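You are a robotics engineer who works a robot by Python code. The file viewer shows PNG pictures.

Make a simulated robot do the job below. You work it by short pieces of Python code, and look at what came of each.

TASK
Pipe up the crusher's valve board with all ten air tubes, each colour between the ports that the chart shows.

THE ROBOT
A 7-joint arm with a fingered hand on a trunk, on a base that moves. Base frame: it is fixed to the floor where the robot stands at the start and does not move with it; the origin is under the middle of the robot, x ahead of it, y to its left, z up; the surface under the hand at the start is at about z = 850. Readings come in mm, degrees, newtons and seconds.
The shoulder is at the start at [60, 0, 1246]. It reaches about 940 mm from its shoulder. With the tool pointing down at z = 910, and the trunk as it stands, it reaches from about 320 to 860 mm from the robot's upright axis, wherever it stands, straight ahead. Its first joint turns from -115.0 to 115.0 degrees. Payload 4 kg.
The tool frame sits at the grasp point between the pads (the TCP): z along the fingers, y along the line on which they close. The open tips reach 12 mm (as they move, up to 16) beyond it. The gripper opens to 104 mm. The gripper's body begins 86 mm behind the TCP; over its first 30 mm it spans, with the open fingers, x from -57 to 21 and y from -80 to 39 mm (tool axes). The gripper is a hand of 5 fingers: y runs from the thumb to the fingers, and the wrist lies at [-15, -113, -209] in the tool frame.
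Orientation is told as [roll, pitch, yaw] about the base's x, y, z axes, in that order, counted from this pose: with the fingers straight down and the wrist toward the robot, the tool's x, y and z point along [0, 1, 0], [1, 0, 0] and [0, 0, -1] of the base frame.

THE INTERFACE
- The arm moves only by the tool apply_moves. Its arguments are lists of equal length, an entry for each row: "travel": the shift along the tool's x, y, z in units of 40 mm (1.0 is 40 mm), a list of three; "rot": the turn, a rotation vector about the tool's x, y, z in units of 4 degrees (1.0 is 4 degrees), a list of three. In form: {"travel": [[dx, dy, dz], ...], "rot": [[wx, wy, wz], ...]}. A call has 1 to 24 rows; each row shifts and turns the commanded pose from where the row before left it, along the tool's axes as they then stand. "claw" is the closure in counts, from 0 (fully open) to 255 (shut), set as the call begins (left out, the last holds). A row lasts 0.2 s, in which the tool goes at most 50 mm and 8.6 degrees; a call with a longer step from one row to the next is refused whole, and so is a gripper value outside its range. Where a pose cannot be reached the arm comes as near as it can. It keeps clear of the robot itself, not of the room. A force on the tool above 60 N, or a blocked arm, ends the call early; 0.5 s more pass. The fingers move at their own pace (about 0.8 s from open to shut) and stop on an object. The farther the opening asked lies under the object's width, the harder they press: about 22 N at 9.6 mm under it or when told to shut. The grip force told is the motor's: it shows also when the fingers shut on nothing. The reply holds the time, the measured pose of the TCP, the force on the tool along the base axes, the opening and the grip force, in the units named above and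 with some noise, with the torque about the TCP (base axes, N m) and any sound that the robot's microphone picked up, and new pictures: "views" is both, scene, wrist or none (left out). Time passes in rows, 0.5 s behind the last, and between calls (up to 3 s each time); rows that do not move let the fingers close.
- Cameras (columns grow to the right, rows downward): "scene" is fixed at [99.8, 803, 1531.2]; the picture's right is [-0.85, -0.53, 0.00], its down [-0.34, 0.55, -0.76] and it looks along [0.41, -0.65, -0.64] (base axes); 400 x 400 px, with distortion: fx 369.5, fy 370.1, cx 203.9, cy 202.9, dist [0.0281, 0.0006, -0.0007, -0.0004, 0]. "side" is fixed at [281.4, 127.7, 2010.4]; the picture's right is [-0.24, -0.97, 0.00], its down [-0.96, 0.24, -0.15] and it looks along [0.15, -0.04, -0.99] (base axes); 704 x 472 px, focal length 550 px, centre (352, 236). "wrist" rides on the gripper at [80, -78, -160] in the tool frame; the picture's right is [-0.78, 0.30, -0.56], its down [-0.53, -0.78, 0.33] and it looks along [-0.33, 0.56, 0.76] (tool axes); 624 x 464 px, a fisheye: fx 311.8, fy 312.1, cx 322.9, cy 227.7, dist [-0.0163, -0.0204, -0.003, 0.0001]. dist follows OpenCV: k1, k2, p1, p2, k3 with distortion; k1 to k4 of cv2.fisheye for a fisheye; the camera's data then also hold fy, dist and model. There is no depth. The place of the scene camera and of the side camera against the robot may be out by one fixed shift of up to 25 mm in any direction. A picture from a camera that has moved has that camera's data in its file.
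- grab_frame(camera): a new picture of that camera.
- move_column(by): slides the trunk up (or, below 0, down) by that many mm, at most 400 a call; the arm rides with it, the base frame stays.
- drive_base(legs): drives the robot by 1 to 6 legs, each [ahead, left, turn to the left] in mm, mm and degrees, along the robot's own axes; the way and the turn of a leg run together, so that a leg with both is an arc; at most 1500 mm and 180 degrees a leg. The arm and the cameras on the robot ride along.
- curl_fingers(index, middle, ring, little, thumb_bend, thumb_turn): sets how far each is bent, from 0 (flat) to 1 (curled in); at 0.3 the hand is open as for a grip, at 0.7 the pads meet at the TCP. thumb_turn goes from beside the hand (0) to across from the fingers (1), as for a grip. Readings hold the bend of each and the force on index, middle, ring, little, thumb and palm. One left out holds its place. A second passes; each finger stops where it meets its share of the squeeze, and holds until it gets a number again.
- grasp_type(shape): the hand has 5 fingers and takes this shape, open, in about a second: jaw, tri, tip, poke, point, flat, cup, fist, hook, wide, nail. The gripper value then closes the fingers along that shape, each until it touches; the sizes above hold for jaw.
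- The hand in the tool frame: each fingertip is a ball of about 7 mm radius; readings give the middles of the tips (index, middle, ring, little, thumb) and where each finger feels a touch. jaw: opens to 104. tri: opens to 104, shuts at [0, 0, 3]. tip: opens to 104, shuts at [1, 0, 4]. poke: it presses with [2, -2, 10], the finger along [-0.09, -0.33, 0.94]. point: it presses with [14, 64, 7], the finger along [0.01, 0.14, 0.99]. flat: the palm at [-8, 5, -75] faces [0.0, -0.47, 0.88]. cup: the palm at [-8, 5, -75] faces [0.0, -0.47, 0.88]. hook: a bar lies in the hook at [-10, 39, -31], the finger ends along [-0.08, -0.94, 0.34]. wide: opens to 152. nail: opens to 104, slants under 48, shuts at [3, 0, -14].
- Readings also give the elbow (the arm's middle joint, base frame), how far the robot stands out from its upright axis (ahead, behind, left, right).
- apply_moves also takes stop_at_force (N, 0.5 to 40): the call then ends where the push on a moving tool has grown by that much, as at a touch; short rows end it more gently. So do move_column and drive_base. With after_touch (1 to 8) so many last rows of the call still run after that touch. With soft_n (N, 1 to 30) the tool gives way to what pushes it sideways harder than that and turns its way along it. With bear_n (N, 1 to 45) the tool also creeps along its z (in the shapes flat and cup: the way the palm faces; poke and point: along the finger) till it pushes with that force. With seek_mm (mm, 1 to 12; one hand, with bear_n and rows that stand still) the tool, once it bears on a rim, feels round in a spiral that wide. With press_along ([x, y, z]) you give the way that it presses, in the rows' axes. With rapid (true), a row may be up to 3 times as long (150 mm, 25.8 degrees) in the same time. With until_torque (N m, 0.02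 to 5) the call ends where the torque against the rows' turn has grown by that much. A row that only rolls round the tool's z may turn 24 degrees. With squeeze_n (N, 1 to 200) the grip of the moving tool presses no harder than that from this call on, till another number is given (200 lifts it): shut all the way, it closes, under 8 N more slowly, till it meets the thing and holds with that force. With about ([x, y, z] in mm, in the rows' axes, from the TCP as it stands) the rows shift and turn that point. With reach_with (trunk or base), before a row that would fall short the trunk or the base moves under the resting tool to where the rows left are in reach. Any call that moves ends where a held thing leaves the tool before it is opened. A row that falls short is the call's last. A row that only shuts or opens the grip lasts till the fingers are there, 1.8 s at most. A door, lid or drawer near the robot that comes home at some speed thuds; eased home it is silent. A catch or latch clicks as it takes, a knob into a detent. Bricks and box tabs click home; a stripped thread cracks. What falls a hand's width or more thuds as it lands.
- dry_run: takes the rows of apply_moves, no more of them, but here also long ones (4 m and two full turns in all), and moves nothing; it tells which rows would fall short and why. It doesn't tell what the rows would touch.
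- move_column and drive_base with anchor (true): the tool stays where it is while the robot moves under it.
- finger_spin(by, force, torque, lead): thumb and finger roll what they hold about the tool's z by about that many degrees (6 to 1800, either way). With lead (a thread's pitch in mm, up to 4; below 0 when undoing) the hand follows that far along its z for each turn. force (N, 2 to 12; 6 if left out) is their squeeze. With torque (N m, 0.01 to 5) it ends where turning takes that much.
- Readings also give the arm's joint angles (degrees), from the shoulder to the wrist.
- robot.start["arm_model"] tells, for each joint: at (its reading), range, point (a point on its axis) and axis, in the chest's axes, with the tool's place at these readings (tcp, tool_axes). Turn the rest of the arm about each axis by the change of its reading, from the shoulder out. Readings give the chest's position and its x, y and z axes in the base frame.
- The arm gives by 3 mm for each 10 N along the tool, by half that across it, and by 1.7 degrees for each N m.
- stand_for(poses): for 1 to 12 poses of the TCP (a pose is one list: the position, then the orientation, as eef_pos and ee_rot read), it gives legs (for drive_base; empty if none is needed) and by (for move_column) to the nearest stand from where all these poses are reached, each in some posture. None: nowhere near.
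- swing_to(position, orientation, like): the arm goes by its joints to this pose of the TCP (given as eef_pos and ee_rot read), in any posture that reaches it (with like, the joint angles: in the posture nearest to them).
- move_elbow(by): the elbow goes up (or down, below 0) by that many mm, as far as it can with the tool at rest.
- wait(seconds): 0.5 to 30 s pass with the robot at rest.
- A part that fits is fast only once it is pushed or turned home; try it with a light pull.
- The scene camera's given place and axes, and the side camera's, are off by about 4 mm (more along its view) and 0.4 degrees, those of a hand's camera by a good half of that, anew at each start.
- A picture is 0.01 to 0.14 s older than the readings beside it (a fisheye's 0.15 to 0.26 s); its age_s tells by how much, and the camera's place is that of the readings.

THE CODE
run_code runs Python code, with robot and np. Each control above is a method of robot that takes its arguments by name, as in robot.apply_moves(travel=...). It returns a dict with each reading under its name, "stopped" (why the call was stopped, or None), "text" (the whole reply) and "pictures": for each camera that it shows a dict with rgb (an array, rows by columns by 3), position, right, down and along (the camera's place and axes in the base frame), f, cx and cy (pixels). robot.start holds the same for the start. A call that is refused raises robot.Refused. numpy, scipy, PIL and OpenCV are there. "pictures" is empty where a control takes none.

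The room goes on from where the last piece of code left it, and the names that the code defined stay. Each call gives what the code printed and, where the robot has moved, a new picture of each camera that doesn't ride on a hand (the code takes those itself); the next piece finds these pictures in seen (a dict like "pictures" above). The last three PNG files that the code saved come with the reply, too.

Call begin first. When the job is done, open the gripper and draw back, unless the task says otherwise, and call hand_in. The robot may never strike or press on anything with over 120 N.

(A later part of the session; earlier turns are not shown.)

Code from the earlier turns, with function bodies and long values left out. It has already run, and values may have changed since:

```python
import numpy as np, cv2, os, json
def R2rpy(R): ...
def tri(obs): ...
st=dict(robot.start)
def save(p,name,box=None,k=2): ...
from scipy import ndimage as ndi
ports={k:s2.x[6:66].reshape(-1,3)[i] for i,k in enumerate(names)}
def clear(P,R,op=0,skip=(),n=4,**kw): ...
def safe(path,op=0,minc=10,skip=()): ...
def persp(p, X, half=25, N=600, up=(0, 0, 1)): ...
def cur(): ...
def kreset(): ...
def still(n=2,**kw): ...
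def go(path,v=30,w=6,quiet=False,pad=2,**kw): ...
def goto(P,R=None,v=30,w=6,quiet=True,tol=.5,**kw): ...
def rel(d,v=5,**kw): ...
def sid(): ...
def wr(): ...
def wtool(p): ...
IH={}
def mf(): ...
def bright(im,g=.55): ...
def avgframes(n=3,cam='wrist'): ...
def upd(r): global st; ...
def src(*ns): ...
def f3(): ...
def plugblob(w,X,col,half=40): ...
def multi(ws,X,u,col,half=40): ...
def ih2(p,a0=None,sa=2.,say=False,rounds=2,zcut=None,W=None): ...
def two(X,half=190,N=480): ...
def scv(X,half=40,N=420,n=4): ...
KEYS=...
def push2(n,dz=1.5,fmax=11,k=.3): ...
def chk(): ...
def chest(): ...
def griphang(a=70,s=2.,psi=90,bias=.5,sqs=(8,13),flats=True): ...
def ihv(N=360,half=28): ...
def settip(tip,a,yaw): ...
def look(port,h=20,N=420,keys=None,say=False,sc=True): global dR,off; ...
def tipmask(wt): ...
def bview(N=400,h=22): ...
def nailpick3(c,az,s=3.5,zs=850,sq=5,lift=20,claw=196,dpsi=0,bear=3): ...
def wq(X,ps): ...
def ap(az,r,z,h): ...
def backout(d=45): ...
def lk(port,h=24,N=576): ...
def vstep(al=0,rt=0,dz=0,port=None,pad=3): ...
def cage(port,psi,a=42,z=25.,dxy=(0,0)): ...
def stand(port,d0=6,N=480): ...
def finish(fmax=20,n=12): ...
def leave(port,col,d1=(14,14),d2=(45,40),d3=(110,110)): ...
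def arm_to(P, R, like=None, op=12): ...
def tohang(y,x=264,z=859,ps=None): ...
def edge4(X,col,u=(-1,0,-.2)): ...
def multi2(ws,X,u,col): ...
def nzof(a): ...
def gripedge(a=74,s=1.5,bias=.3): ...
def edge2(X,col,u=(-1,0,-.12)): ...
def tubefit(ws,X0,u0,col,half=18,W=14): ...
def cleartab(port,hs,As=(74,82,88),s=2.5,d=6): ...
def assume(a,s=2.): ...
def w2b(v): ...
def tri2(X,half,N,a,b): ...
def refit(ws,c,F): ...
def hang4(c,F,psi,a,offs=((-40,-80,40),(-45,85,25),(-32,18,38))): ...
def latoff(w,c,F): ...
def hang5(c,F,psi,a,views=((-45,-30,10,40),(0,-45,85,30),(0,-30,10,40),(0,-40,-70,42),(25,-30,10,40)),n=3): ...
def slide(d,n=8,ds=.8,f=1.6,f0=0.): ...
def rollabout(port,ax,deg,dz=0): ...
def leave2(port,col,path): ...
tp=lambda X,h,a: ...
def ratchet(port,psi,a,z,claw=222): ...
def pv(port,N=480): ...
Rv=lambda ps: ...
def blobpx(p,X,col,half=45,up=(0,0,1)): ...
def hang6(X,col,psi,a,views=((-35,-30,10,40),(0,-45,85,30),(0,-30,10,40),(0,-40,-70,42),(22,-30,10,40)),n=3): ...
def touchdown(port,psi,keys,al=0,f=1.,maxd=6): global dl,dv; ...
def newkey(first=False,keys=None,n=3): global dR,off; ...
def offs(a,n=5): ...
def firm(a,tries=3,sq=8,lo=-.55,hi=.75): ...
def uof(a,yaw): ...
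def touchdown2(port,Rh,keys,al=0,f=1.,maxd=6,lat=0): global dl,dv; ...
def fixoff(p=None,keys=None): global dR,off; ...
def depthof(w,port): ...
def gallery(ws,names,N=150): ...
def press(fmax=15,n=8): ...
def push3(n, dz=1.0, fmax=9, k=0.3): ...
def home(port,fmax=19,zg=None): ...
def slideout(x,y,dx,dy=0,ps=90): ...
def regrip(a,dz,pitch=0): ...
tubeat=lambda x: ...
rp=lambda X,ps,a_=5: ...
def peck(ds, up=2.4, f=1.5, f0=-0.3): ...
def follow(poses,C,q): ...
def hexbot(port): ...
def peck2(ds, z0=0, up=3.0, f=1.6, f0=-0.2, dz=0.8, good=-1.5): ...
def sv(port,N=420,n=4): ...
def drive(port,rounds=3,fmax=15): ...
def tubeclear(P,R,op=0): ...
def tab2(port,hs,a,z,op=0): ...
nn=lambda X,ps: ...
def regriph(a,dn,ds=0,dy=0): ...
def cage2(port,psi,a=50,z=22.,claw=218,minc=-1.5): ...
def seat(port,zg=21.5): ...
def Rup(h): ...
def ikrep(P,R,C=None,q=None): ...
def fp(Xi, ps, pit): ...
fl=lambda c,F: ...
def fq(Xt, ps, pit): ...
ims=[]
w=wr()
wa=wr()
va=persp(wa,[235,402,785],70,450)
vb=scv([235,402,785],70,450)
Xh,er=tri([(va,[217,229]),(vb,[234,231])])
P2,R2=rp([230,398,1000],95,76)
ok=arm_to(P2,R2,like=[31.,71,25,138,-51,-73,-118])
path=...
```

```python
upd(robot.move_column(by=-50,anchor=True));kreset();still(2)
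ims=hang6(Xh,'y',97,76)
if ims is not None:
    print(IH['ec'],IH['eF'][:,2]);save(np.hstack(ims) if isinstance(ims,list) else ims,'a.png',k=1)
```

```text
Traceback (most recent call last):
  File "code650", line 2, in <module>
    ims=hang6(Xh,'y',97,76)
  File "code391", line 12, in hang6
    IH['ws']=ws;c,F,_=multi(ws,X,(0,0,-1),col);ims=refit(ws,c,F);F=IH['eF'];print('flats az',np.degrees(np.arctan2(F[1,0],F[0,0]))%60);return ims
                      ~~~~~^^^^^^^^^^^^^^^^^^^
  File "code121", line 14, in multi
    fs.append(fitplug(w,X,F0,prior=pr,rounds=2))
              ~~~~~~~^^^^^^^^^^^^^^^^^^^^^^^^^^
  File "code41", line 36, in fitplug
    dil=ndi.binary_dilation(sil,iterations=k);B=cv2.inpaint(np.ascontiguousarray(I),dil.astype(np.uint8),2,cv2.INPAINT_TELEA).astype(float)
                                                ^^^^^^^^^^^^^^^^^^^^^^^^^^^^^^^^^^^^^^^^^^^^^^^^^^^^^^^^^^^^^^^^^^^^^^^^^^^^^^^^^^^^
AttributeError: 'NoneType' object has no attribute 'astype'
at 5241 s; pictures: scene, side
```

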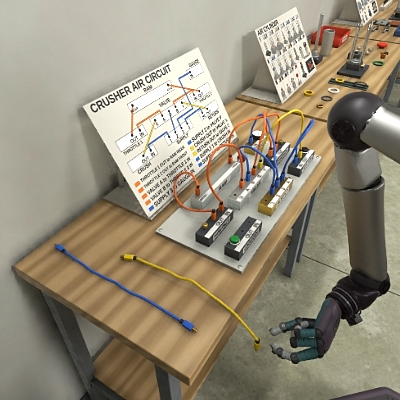

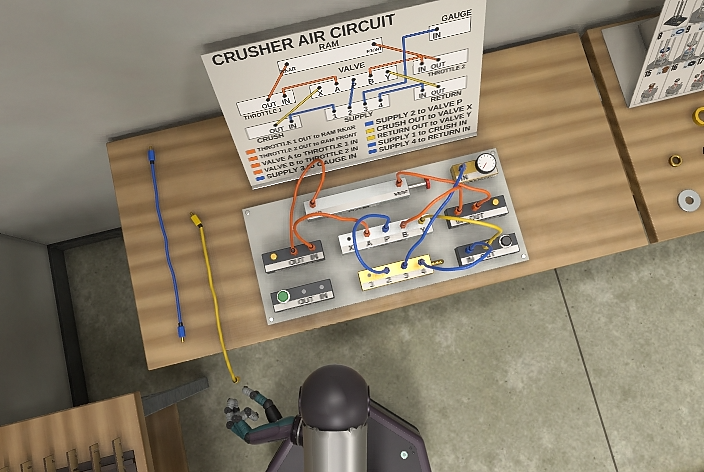

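```python
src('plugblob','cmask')
ws=IH['ws'];vs=[persp(w,Xh,40,300) for w in ws];save(np.hstack([bright(v['rgb'],.7) for v in vs]),'a.png',k=1)
print([plugblob(w,Xh,'y',40) for w in ws])
```

```text
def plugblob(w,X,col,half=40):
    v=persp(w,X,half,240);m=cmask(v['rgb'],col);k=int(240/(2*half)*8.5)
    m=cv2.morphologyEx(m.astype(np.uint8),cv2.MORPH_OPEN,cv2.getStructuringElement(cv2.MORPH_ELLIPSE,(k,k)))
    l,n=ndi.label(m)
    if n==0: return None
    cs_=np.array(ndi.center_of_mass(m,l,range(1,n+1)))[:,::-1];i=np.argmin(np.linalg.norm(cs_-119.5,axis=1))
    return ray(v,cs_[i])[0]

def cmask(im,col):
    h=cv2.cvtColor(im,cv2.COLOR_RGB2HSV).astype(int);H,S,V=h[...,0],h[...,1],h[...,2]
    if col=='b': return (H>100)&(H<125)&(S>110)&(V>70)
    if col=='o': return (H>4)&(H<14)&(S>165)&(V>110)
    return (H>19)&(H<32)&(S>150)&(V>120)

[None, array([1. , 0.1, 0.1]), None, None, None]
at 5241 s; pictures: a.png
```

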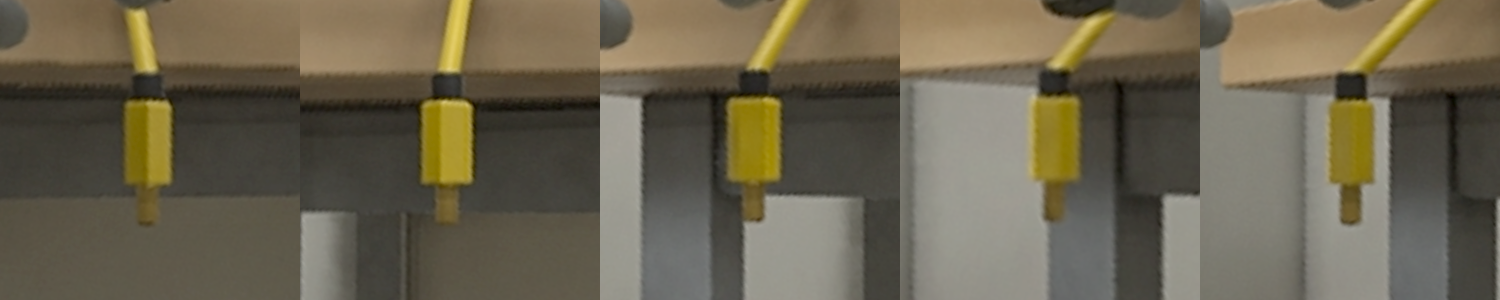

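```python
def cmask(im,col):
    h=cv2.cvtColor(im,cv2.COLOR_RGB2HSV).astype(int);H,S,V=h[...,0],h[...,1],h[...,2]
    if col=='b': return (H>100)&(H<125)&(S>110)&(V>70)
    if col=='o': return (H>4)&(H<14)&(S>165)&(V>110)
    return (H>19)&(H<32)&(S>150)&(V>65)
c,F,_=multi(ws,Xh,(0,0,-1),'y');ims=refit(ws,c,F);F=IH['eF'];print('flats az',np.degrees(np.arctan2(F[1,0],F[0,0]))%60);save(np.hstack(ims),'a.png',k=1)
```

```text
multi [233.5 404.1 788.2] u [  -1.7   -0.3 -100. ] px [0.5 0.9 1.1 0.8 1. ] rolls [9. 9. 7. 6. 8.] e [0.07, 0.12, 0.1, 0.09, 0.11]
refit [233.6 404.1 788.2] [  -1.9   -0.5 -100. ] [0.6 0.9 1.1 0.9 1.1] [0.08, 0.12, 0.1, 0.09, 0.11]
flats az 22.270020069527988
at 5241 s; pictures: a.png
```

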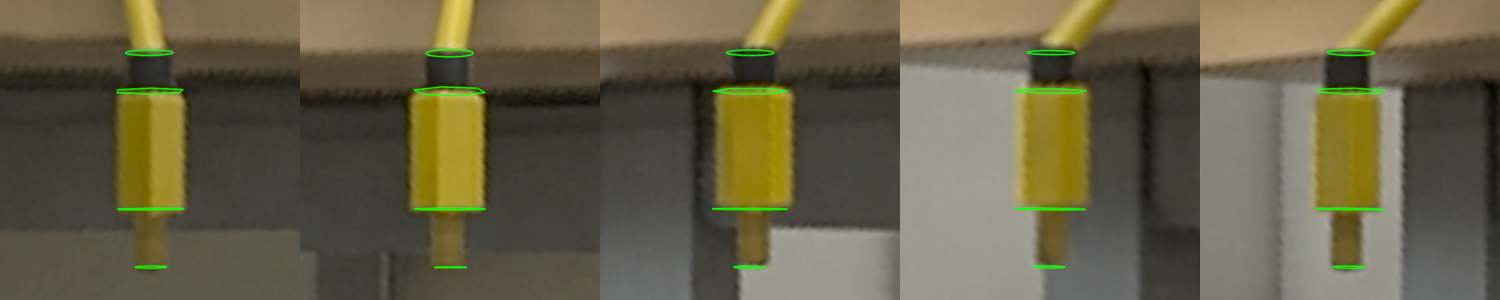

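```python
ims=griphang(78,s=1.3,psi=82,bias=.55,sqs=())
if ims is not None:
    m,Ff=offs(78)
    if np.isfinite(m) and abs(m)<1.4: still(3,squeeze_n=5);m,Ff=offs(78,3);still(3,squeeze_n=6.5);m,Ff=offs(78,5);f3();ih2(avgframes(2),78,3.);ims.append(ihv())
    save(np.hstack(ims),'a.png',k=1.2)
```

```text
[(54.3, 'mid', 'table'), (60.4, 'index', 'table')] [-77.    0.4  82.3]
a 78.3 yaw -0.4 s 0.7 c [ 0.5 -1.6  3.8] tip [21.8 -1.8  8.2] e 0.08
feel [ 0.9 -3.5 -0.7] [2.3 1.8 4.1]
bend [0.66, 0.67, 0.68] ff [2.3, 1.8, 4.1] tips [[8.6, 10.8, 5.1], [-9.4, 11.0, 4.4], [0.5, -13.4, 3.8]] ['touch: [[7.5, 6.6, 5.9], [-7.4, 6.7, 1.2], -, -, [0.3, -8.3, 2.6]]'] F [0.1, -0.3, -0.2]
a 77.9 yaw -6.2 s 0.1 c [-0.1 -1.1  3.7] tip [21.1 -3.4  8.3] e 0.09
offs [ 1.  -3.6 -0.5] mean -0.92 [2.3 1.8 4.1] [10.8, 11.0, -13.4]
offs [ 0.5 -2.9 -0.2] mean -0.71 [3.5 2.6 5.9] [11.4, 10.9, -13.0]
offs [ 1.4 -4.5 -1.4] mean -1.50 [4.  2.  5.5] [9.8, 10.0, -11.0]
bend [0.66, 0.68, 0.67] ff [3.9, 2.1, 5.7] tips [[8.4, 9.8, 3.3], [-8.9, 10.0, 4.3], [-0.1, -11.0, 3.2]] ['touch: [[8.2, 6.0, 4.7], [-7.7, 6.9, 0.1], -, -, [1.1, -5.3, 1.9]]'] F [-0.4, 0.3, -0.7]
a 75.7 yaw -15.4 s -1.5 c [-1.1  1.4  3.7] tip [19.2 -4.4  8.9] e 0.14
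at 5252 s; pictures: scene, side, a.png
```

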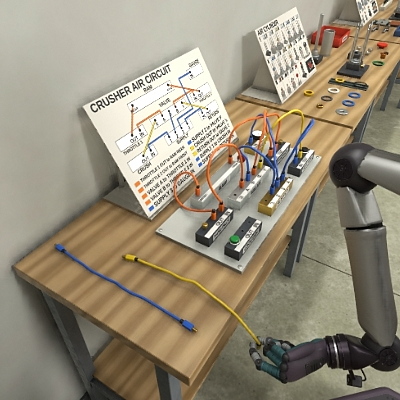

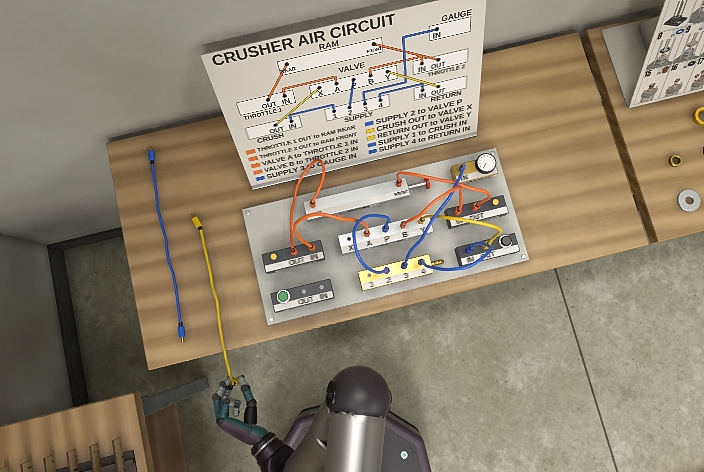

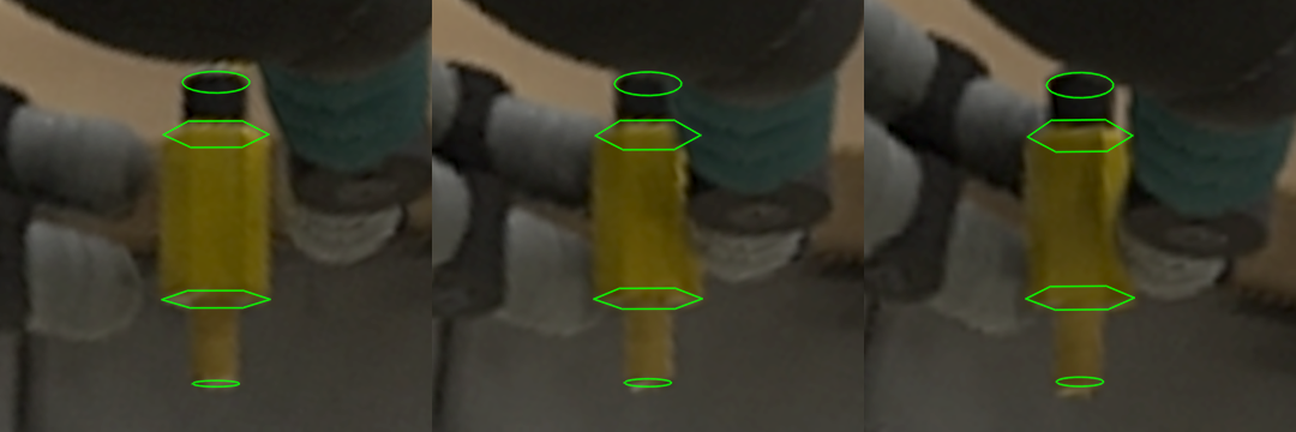

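```python
still(3,squeeze_n=3);still(6,claw=205,squeeze_n=12);IH['held']=False
p_,R_=cur();n=R_[:,2]*[1,1,0];n/=np.linalg.norm(n)
go([(p_-n*25,R_),(p_-n*40+[0,0,5],R_)],v=6,quiet=True);still(5)
for a_ in (78,82,86): tab2('COUT',range(170,230,10),a_,18)
for a_ in (78,82): tab2('X',range(130,190,10),a_,18)
ims=hang6(IH['ec'],'y',90,76)
if ims is not None:
    print(IH['ec'],IH['eF'][:,2]);save(np.hstack(ims),'a.png',k=1)
```

```text
COUT 78 18 170: -8 ind/btn1, 140 cur | 180: -6 ind/btn1, 125 wri | 190: -1 ind/btn1, 102 wri | 200: 3 ind/btn1, 78 wri | 210: 4 ind/crush, 53 wri | 220: -2 cam/table, 25 wri
COUT 82 18 170: -8 ind/btn1, 143 thu | 180: -6 ind/btn1, 130 wri | 190: -1 ind/btn1, 106 wri | 200: 3 ind/btn1, 82 wri | 210: 4 ind/crush, 56 wri | 220: -9 cam/table, 28 wri
COUT 86 18 170: -9 ind/btn1, 144 thu | 180: -6 ind/btn1, 134 wri | 190: -2 ind/btn1, 110 wri | 200: 3 ind/btn1, 86 wri | 210: 3 ind/crush, 60 wri | 220: -13 cam/table, 32 wri
X 78 18 130: -2 mid/P_T1IN, 65 thu | 140: 3 ind/valve, 56 thu | 150: 3 ind/valve, 46 thu | 160: 3 ind/valve, 36 thu | 170: 3 ind/valve, 21 pal | 180: 3 ind/valve, 7 pal
X 82 18 130: -2 mid/P_T1IN, 65 thu | 140: 2 ind/valve, 57 thu | 150: 2 ind/valve, 46 thu | 160: 2 ind/valve, 37 thu | 170: 2 ind/valve, 26 thu | 180: 2 ind/valve, 12 pal
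multi [230.5 403.  782.7] u [  -0.3   -0.4 -100. ] px [1.3 1.1 1.3 0.2 0.1] rolls [-29. -30. -11. -24.  10.] e [0.07, 0.11, 0.13, 0.14, 0.08]
refit [230.6 403.1 782.7] [  -0.3   -0.5 -100. ] [1.4 1.  1.1 0.2 0.2] [0.07, 0.11, 0.1, 0.14, 0.07]
flats az 56.22459300660856
[230.6 403.1 782.7] [-0. -0. -1.]
at 5271 s; pictures: scene, side, a.png
```

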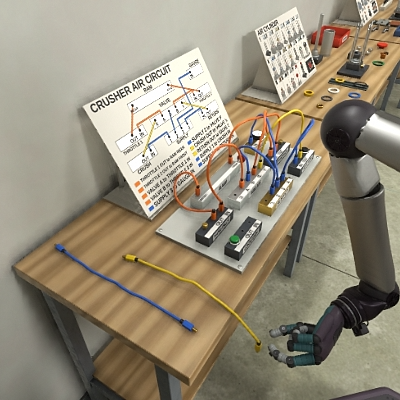

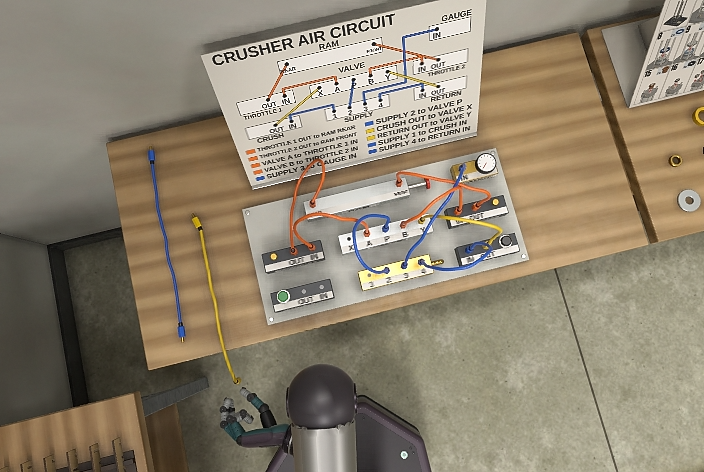

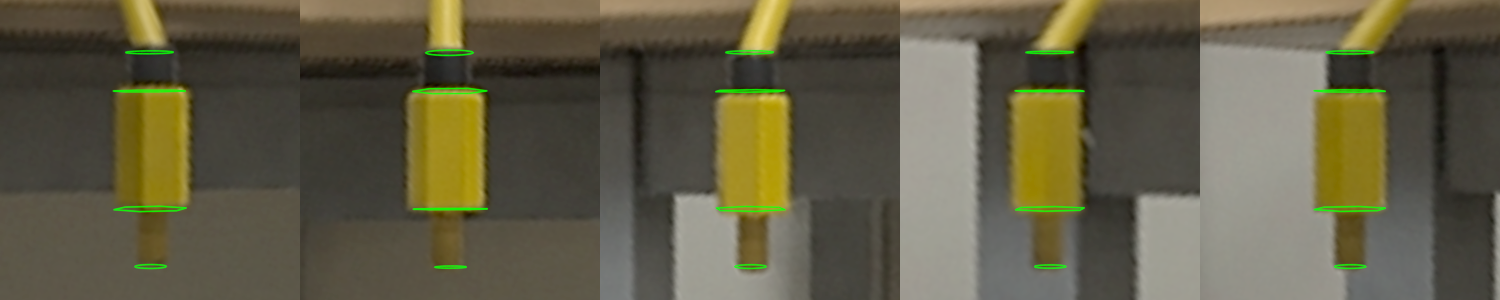

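```python
c=IH['ec'];ph=[np.degrees(np.arctan2(*(w['position']-c)[1::-1]))%360 for w in IH['ws']];print(np.round(ph,1))
for p_,d in zip(ph,(-12.5,-30,6)): print('flats',(p_+d+30)%60)
def rollscan(ws,c):
    # brightness steps across the hex: score each roll by the edge strength at the predicted inner vertices
    sc=np.zeros(60);prof=[]
    for w in ws:
        v=persp(w,c,14,280)['rgb'].astype(float).mean(2)[70:210].mean(0);g=np.abs(np.gradient(ndi.gaussian_filter1d(v,2)));col=persp(w,c,14,280)['rgb'].astype(float)[70:210].mean(0);s=col.max(1)-col.min(1);m=np.where(s>s.max()*.55)[0];x0=(m[0]+m[-1])/2
        p_=np.degrees(np.arctan2(*(w['position']-c)[1::-1]));o=np.zeros(60)
        for f in range(60):
            d=(f+30+60*np.arange(6)-p_+180)%360-180;d=d[np.abs(d)<42];o[f]=np.interp(x0+69*np.sin(np.radians(d)),np.arange(280),g).max()
        sc+=o/o.max();prof.append(int(o.argmax()))
    return int(sc.argmax()),prof
print(rollscan(IH['ws'],c))
```

```text
[162.7 178.1 198.1 214.1 220.3]
flats 0.15873392395687347
flats 58.0884438314076
flats 54.1173994578937
(56, [54, 53, 55, 23, 59])
at 5271 s; pictures: none, as the robot has not moved
```

```python
ims=griphang(82,s=1.6,psi=116,bias=.25,sqs=())
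if ims is not None:
    m,Ff=offs(82)
    if np.isfinite(m) and abs(m)<1.2: still(3,squeeze_n=5);m,Ff=offs(82,3);still(3,squeeze_n=6.5);m,Ff=offs(82,5);f3();ih2(avgframes(2),82,3.);ims.append(ihv())
    save(np.hstack(ims),'a.png',k=1.2)
```

```text
[(57.2, 'thumb', 'table'), (68.4, 'mid', 'table')] [-81.7   0.2 116.2]
a 82.6 yaw -0.2 s 1.2 c [ 0.9 -1.   4.2] tip [22.6 -1.   7. ] e 0.19
feel [-1.7 -2.3  1.2] [2.  1.2 3.1]
bend [0.66, 0.67, 0.67] ff [2.0, 1.1, 3.2] tips [[8.7, 11.1, 4.8], [-8.9, 12.2, 4.2], [0.2, -14.1, 4.0]] ['touch: [[8.7, 5.4, 3.1], [-8.0, 5.5, 2.8], -, -, [-0.9, -8.8, 5.3]]'] F [-0.4, -0.5, 0.1]
a 83.3 yaw -5.3 s 1.8 c [ 1.5 -1.7  3.8] tip [23.1 -3.7  6.3] e 0.21
offs [-1.8 -1.4  0.7] mean -0.47 [2.1 0.9 3.2] [11.1, 12.2, -12.7]
offs [-0.4 -1.3  2. ] mean 0.55 [3.1 2.  5.1] [10.1, 10.8, -12.9]
offs [-1.1 -1.   0.8] mean -0.14 [3.7 2.6 6.3] [10.4, 11.0, -12.7]
bend [0.67, 0.67, 0.66] ff [3.7, 2.5, 6.3] tips [[8.9, 10.4, 4.3], [-8.7, 11.0, 3.8], [0.9, -12.7, 3.2]] ['touch: [[8.7, 5.9, 3.1], [-7.8, 6.4, 2.5], -, -, [0.8, -6.7, 3.6]]'] F [-0.1, 0.2, 0.3]
a 84.6 yaw -3.3 s 1.9 c [ 1.7 -0.5  3.9] tip [23.3 -1.8  5.9] e 0.24
at 5282 s; pictures: scene, side, a.png
```

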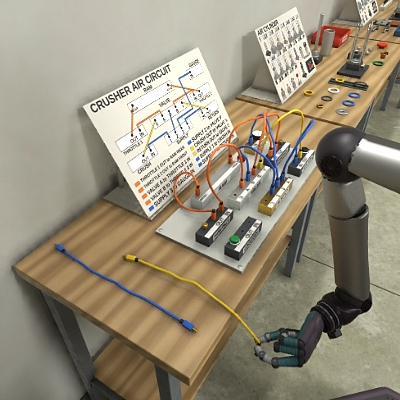

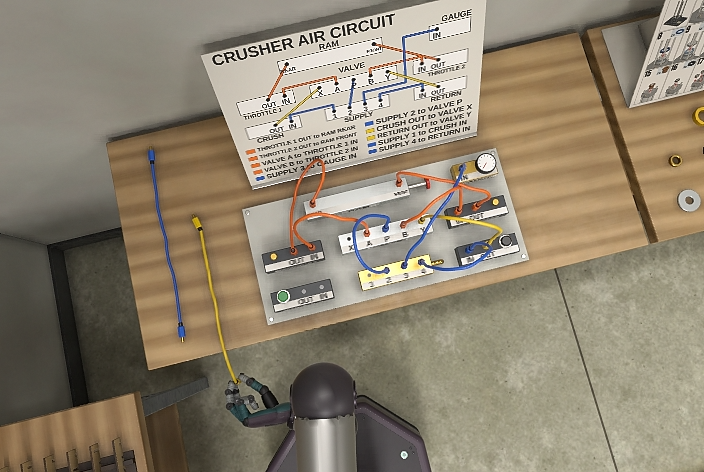

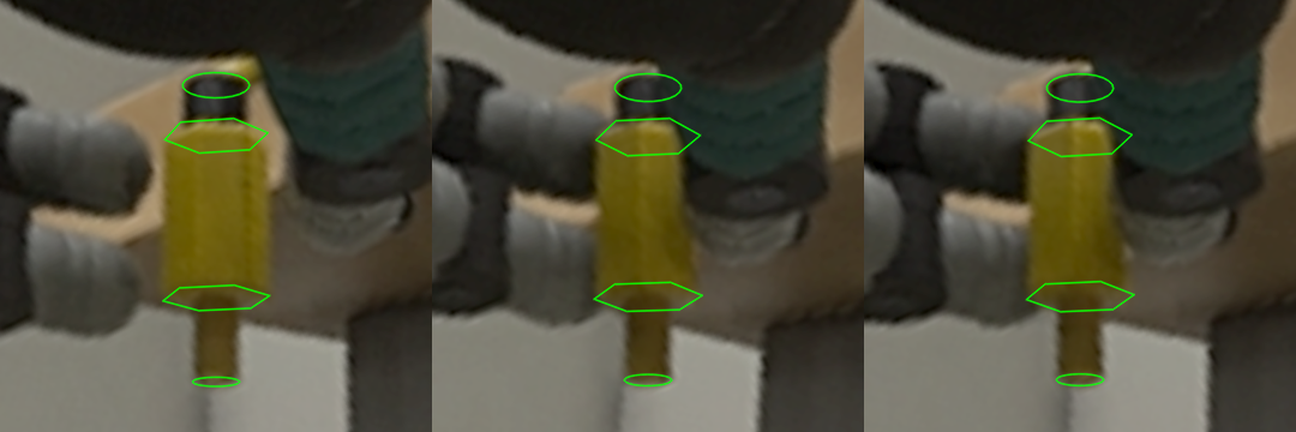

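```python
upd(robot.move_column(by=45));kreset();still(1)
path=[tp([228,400,890],204,82),tp([260,370,950],202,82),tp([300,300,985],200,75),tp([325,245,1000],200,55)]
if safe(path,op=0,minc=15):
    go(path[:2],v=10,w=3,quiet=True);offs(82,2)
    go(path[2:3],v=10,w=3,quiet=True);m,Ff=offs(82,2)
    if np.isfinite(m) and abs(m)<1.5:
        off=np.zeros(3);dR=np.eye(3);goto(*path[3],v=8,w=3);im=newkey(first=True,n=4);KC=[KEYS[-1]];print(off);save(im,'b.png',k=1.3)
chk();save(two([420,300,920],190,560),'a.png',k=1)
```

```text
offs [-0.5 -0.6  1.3] mean 0.38 [3.2 2.8 6. ] [10.2, 11.0, -11.6]
offs [-0.1 -1.2  0.9] mean 0.17 [3.5 3.  6.5] [10.2, 11.0, -12.9]
locate [ 0.7 -0.4  0.1] [0.15, 0.01, -0.09] {'X': 0.0, 'COUT': 0.5, 'CIN': 0.2}
[ 0.7 -0.4  0.1]
ff [3.4, 3.2, 6.4] tips [[9.0, 10.2, 3.4], [-8.7, 11.0, 3.8], [0.0, -12.9, 2.9]] F [-0.1  0.  -0.4] q [12.0, 53.0, -18.0, 108.0, -91.0, -76.0, -45.0]
at 5293 s; pictures: scene, side, b.png, a.png
```

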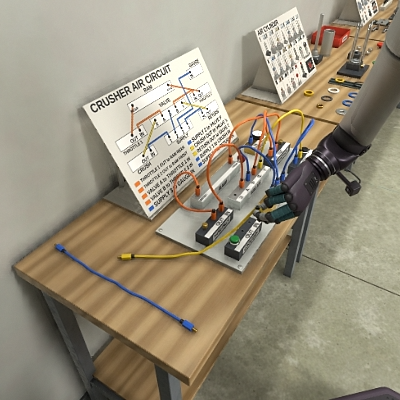

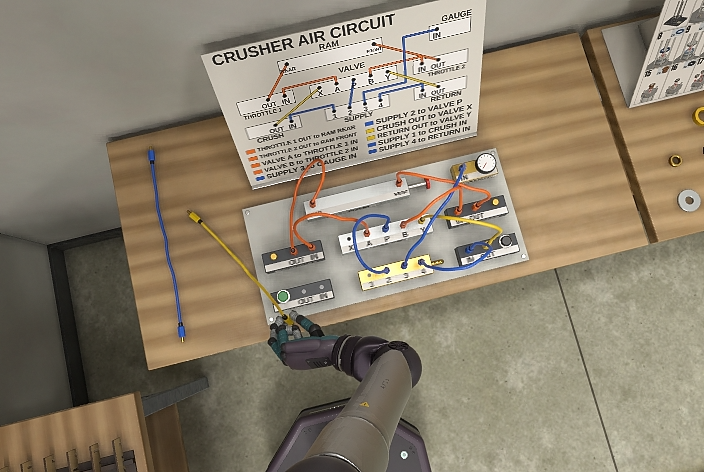

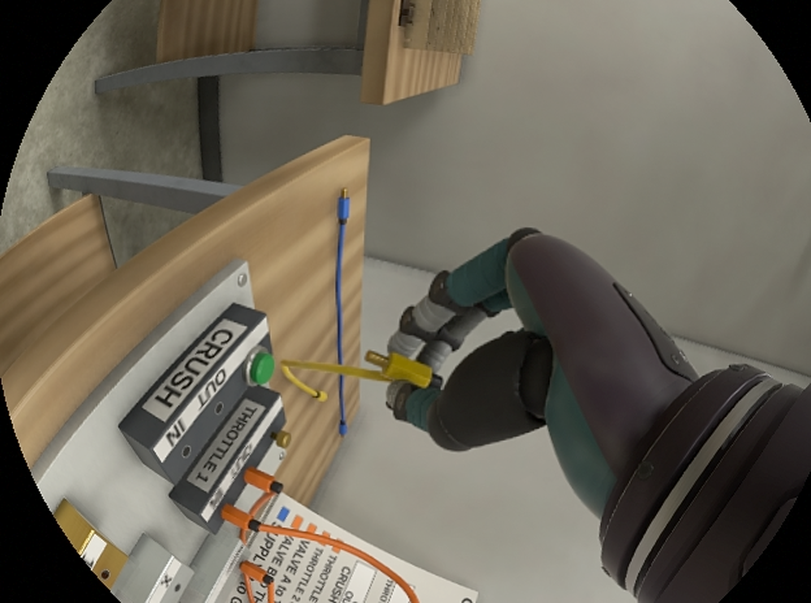

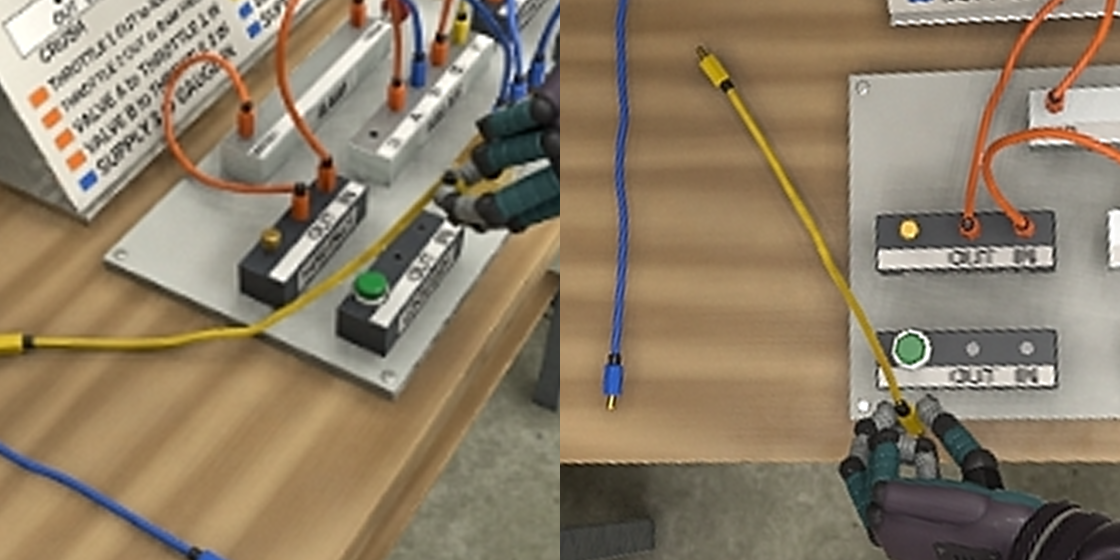

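```python
for X_,h_,a_ in (([345,225,968],202,68),([364,212,945],203,82)):
    path=[tp(X_,h_,a_)];print(clear(*path[0],n=2))
    if not safe(path,op=0,minc=5): break
    goto(*path[0],v=7,w=3);im=newkey(keys=KC[-2:]);KC.append(KEYS[-1]);print(off);chk()
offs(82,4);ih2(avgframes(3),83,3.);i2=ihv(N=464)
save(np.hstack([im,i2]),'a.png',k=1.2);save(two([400,250,910],110,560),'b.png',k=1)
```

```text
[(51.7, 'index', 'btn1'), (61.3, 'thumb', 'btn1')]
rloc [-0.7 -0.2  0.1] [0.27, -0.1, -0.14] n 58 near 42 med px 0.12
[-0.7 -0.2  0.1]
ff [3.4, 3.1, 6.5] tips [[9.0, 10.2, 3.4], [-8.7, 11.0, 3.8], [0.0, -12.9, 2.9]] F [ 0.1 -0.4 -0.2] q [19.0, 65.0, -14.0, 100.0, -88.0, -84.0, -60.0]
[(27.6, 'index', 'btn1'), (37.5, 'index', 'crush')]
rloc [-0.1 -0.7  0.6] [0.39, -0.04, -0.12] n 73 near 46 med px 0.08
[-0.1 -0.7  0.6]
ff [3.5, 2.6, 6.5] tips [[9.0, 10.2, 3.4], [-8.7, 11.0, 3.8], [0.0, -12.9, 2.9]] F [-0.3 -0.3  0.2] q [25.0, 76.0, -10.0, 89.0, -87.0, -92.0, -70.0]
offs [-0.3 -0.8  1.2] mean 0.31 [3.4 2.6 6.5] [10.2, 11.0, -12.9]
a 83.1 yaw -4.4 s 1.6 c [ 1.4 -0.9  3.9] tip [23.  -2.6  6.5] e 0.19
at 5298 s; pictures: scene, side, a.png, b.png
```

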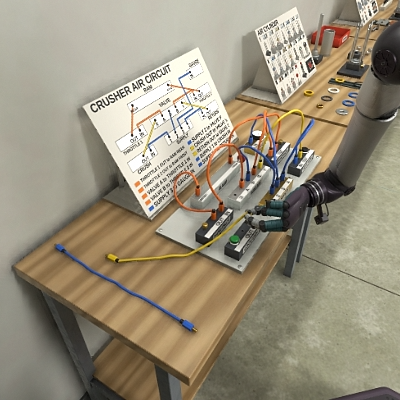

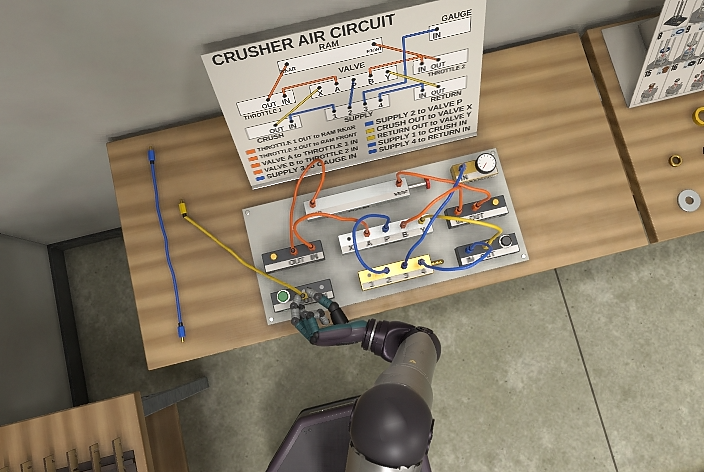

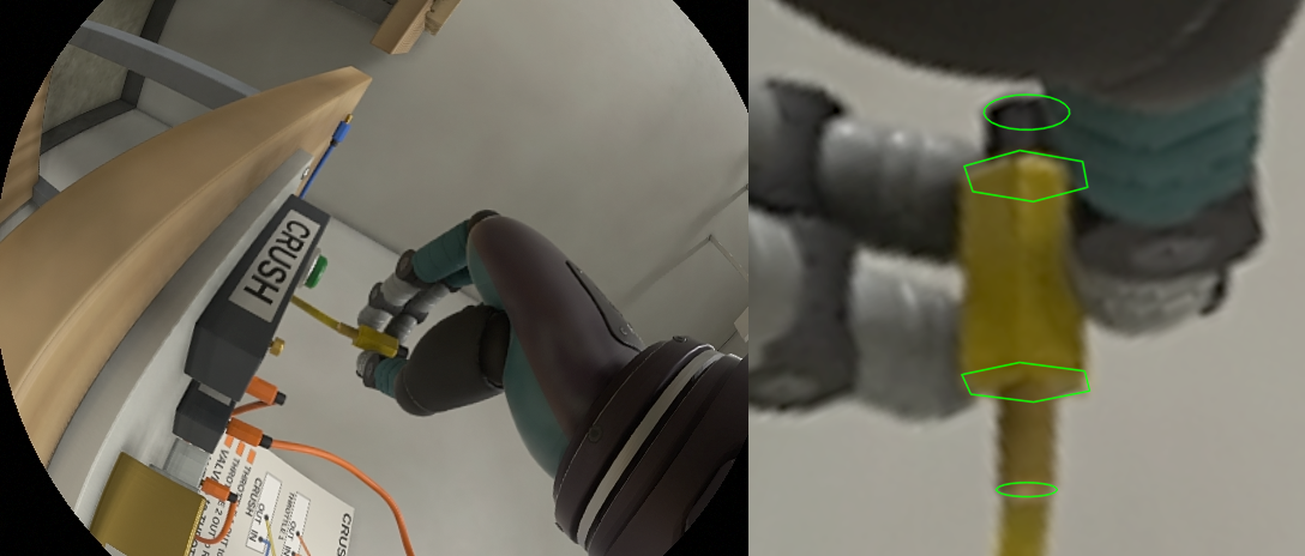

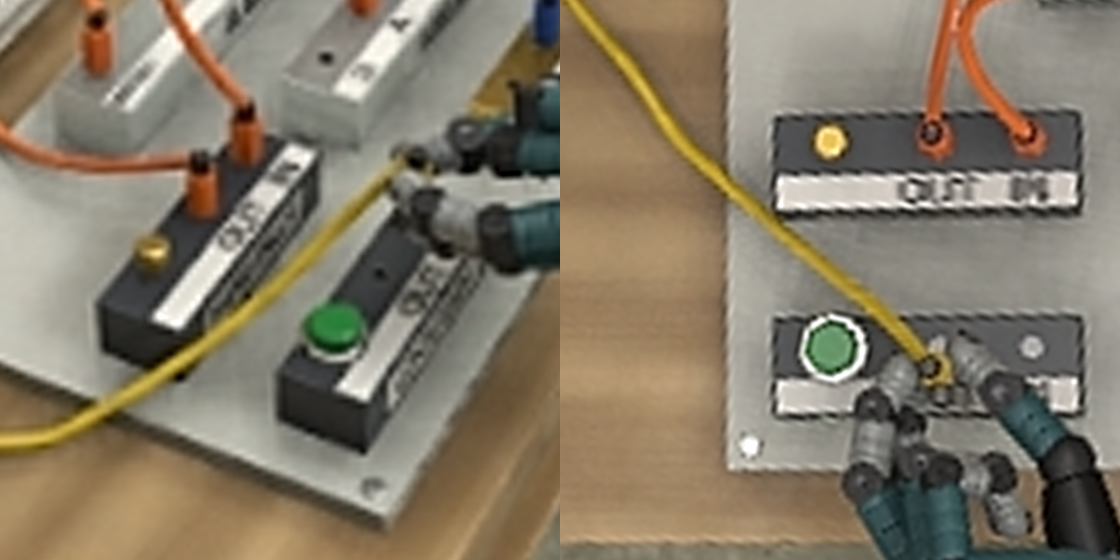

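```python
KEYSET=KC[:3];settip([23.0,-2.5,6.5],83.1,-4.2)
for h in (198,203,208):
    Rh=Rup(h);P=ports['COUT']-Rh@IH['tip']+[0,0,-7];print(h,R2rpy(Rh),clear(P,Rh,n=4,skip=('COUT',)))
Rh=Rup(204)
Pm=ports['COUT']+[-2,0,14]-Rh@IH['tip']-off
if safe([(Pm,Rh)],op=0,minc=3):
    go([(Pm,Rh)],v=6,w=2,quiet=True);im0=look('COUT',h=40,keys=KEYSET,sc=True,say=True);save(np.hstack([im0,sv('COUT')]),'a.png',k=1)
```

```text
198 [-83.1  -4.2 108. ] [(1.8, 'index', 'btn1'), (3.2, 'index', 'crush'), (8.5, 'thumb', 'crush'), (10.9, 'mid', 'btn1')]
203 [-83.1  -4.2 113. ] [(3.2, 'index', 'crush'), (3.7, 'index', 'btn1'), (8.3, 'thumb', 'crush'), (11.5, 'mid', 'btn1')]
208 [-83.1  -4.2 118. ] [(3.2, 'index', 'crush'), (5.8, 'index', 'btn1'), (8.0, 'thumb', 'crush'), (12.4, 'mid', 'btn1')]
rloc [-1.   0.2  1. ] [-0.06, -0.16, 0.0] n 105 near 69 med px 0.08
tip-port [-2.8  0.7 14.5] tilt [ 0.2 -0.1] F [ 0.1 -0.4 -0.2]
at 5299 s; pictures: scene, side, a.png
```

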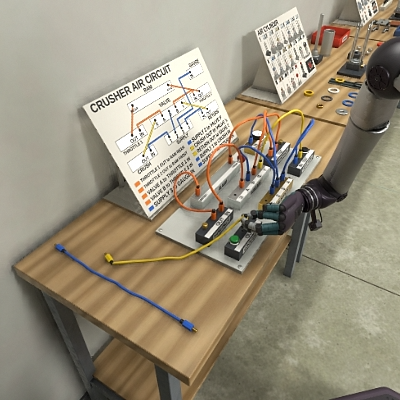

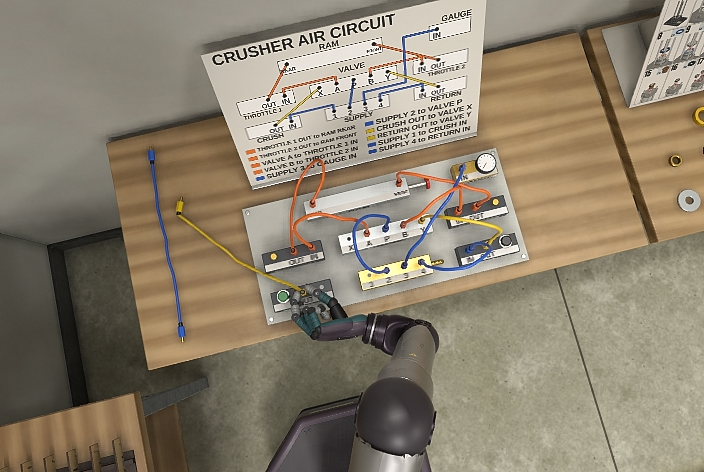

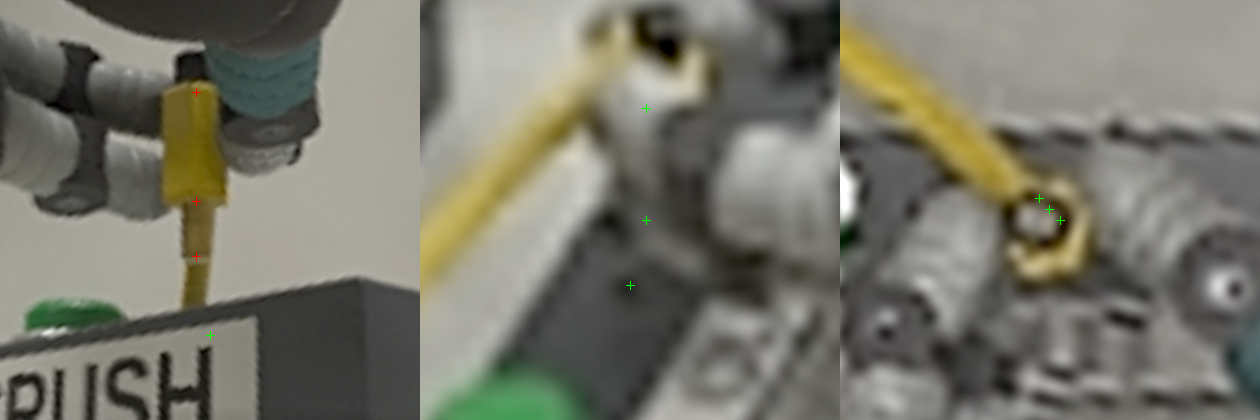

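```python
offs(82,4);ih2(avgframes(4),83,2.);i2=ihv(N=500)
save(np.hstack([i2,bright(persp(wtool(IH['p']),IH['c'],28,500,up=-IH['u'])['rgb'],.7)]),'a.png',k=1)
```

```text
offs [-0.5 -0.7  1.2] mean 0.29 [3.4 2.7 6.5] [10.2, 11.0, -12.9]
a 83.1 yaw -4.2 s 1.6 c [ 1.4 -0.9  4. ] tip [23.  -2.5  6.6] e 0.16
at 5300 s; pictures: scene, side, a.png
```

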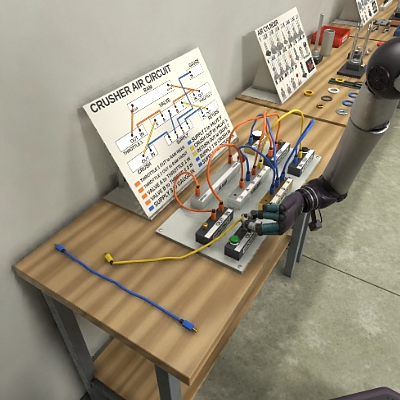

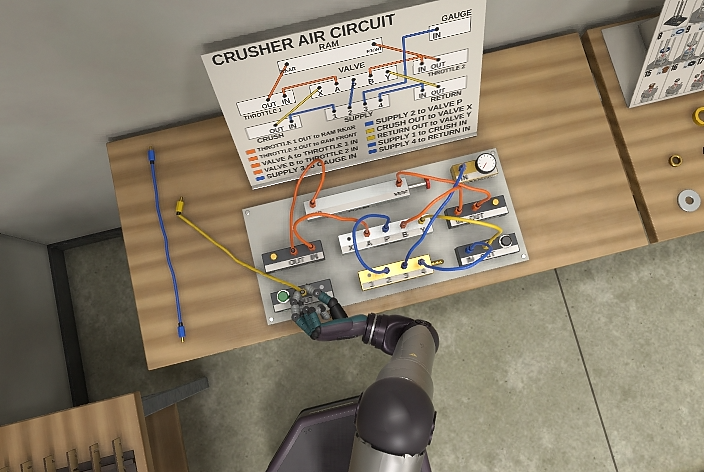

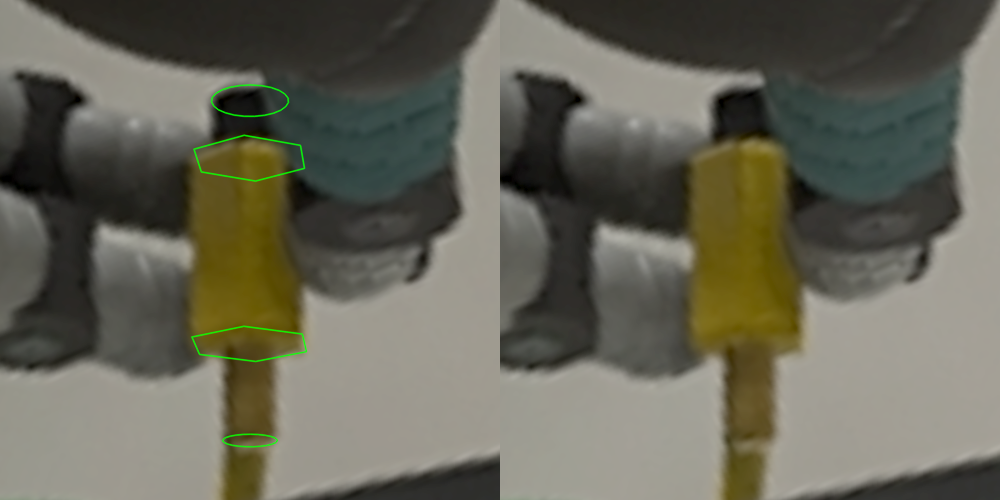

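```python
Rh=Rup(204)
r=touchdown2('COUT',Rh,KEYSET,al=.4,f=1.5,maxd=5.5)
if r: 
    im2=look('COUT',h=35,keys=KEYSET,sc=True,say=True);save(np.hstack([im2,sv('COUT')]),'a.png',k=1);chk()
```

```text
tip-port [ 0.8 -0.2  4.9] tilt [0.  0.2] F [ 0.4 -0.2 -0.8]
lowered 2.1 [1.1, 1.5, 2.2] [0.8 0.1 1.4]
rloc [0.2 0.1 0.9] [0.11, -0.01, 0.08] n 70 near 45 med px 0.11
tip-port [ 0.9  0.8 -1.8] tilt [-0.2  0.1] F [0.8 0.1 1.4]
ff [3.2, 2.5, 6.2] tips [[9.0, 10.2, 3.4], [-8.7, 11.0, 3.8], [0.3, -11.5, 2.8]] F [0.8 0.1 1.4] q [26.0, 84.0, -8.0, 80.0, -87.0, -94.0, -66.0]
at 5304 s; pictures: scene, side, a.png
```

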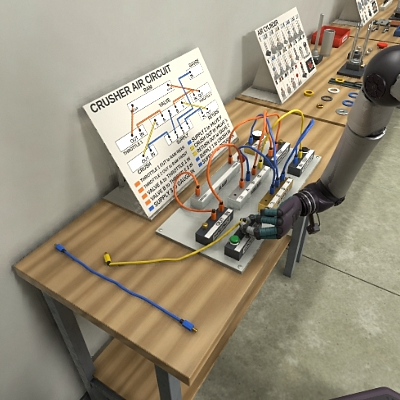

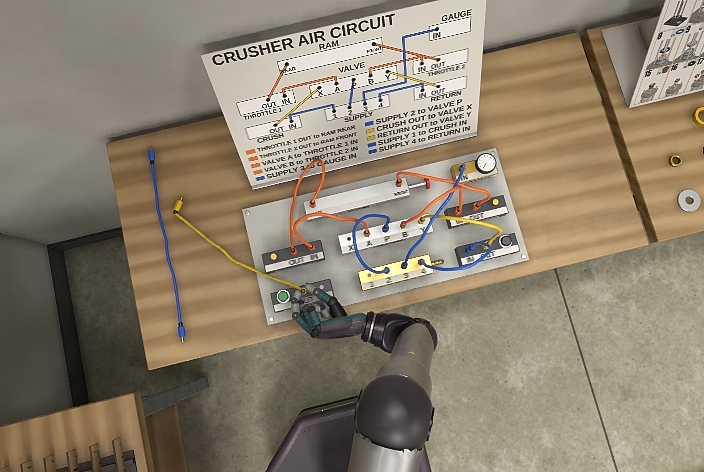

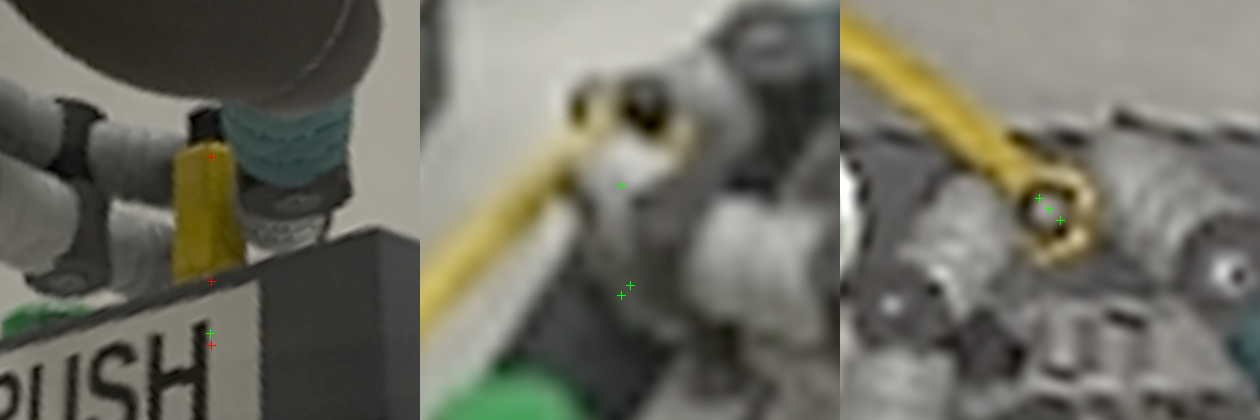

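```python
still(2,squeeze_n=9)
push2(3,.9,5.5,k=0.)
im2=look('COUT',h=35,keys=KEYSET,sc=False,say=True);ih0=IH.copy();f3()
save(np.hstack([im2,sv('COUT')]),'a.png',k=1)
```

```text
0.9 [0.2 0.1 2.7] [4.5, 3.6, 8.5]  | 1.8 [0.3 0.5 2.8] [4.8, 3.6, 8.3]  | 2.7 [-0.1  0.6  3.6] [4.5, 3.7, 8.5]  | 
rloc [-0.8 -0.   1.7] [0.21, -0.08, 0.08] n 58 near 34 med px 0.10
tip-port [ 0.1  0.8 -3.7] tilt [-0.1  0.2] F [-0.1  0.6  3.6]
bend [0.67, 0.67, 0.67] ff [4.5, 3.7, 8.5] tips [[8.8, 9.6, 3.4], [-7.8, 10.6, 4.2], [-1.4, -12.0, 3.6]] ['touch: [[9.6, 5.2, 3.5], [-9.4, 5.5, 2.5], -, -, [-0.2, -6.6, 4.3]]'] F [0.3, 0.5, 4.1]
at 5307 s; pictures: scene, side, a.png
```

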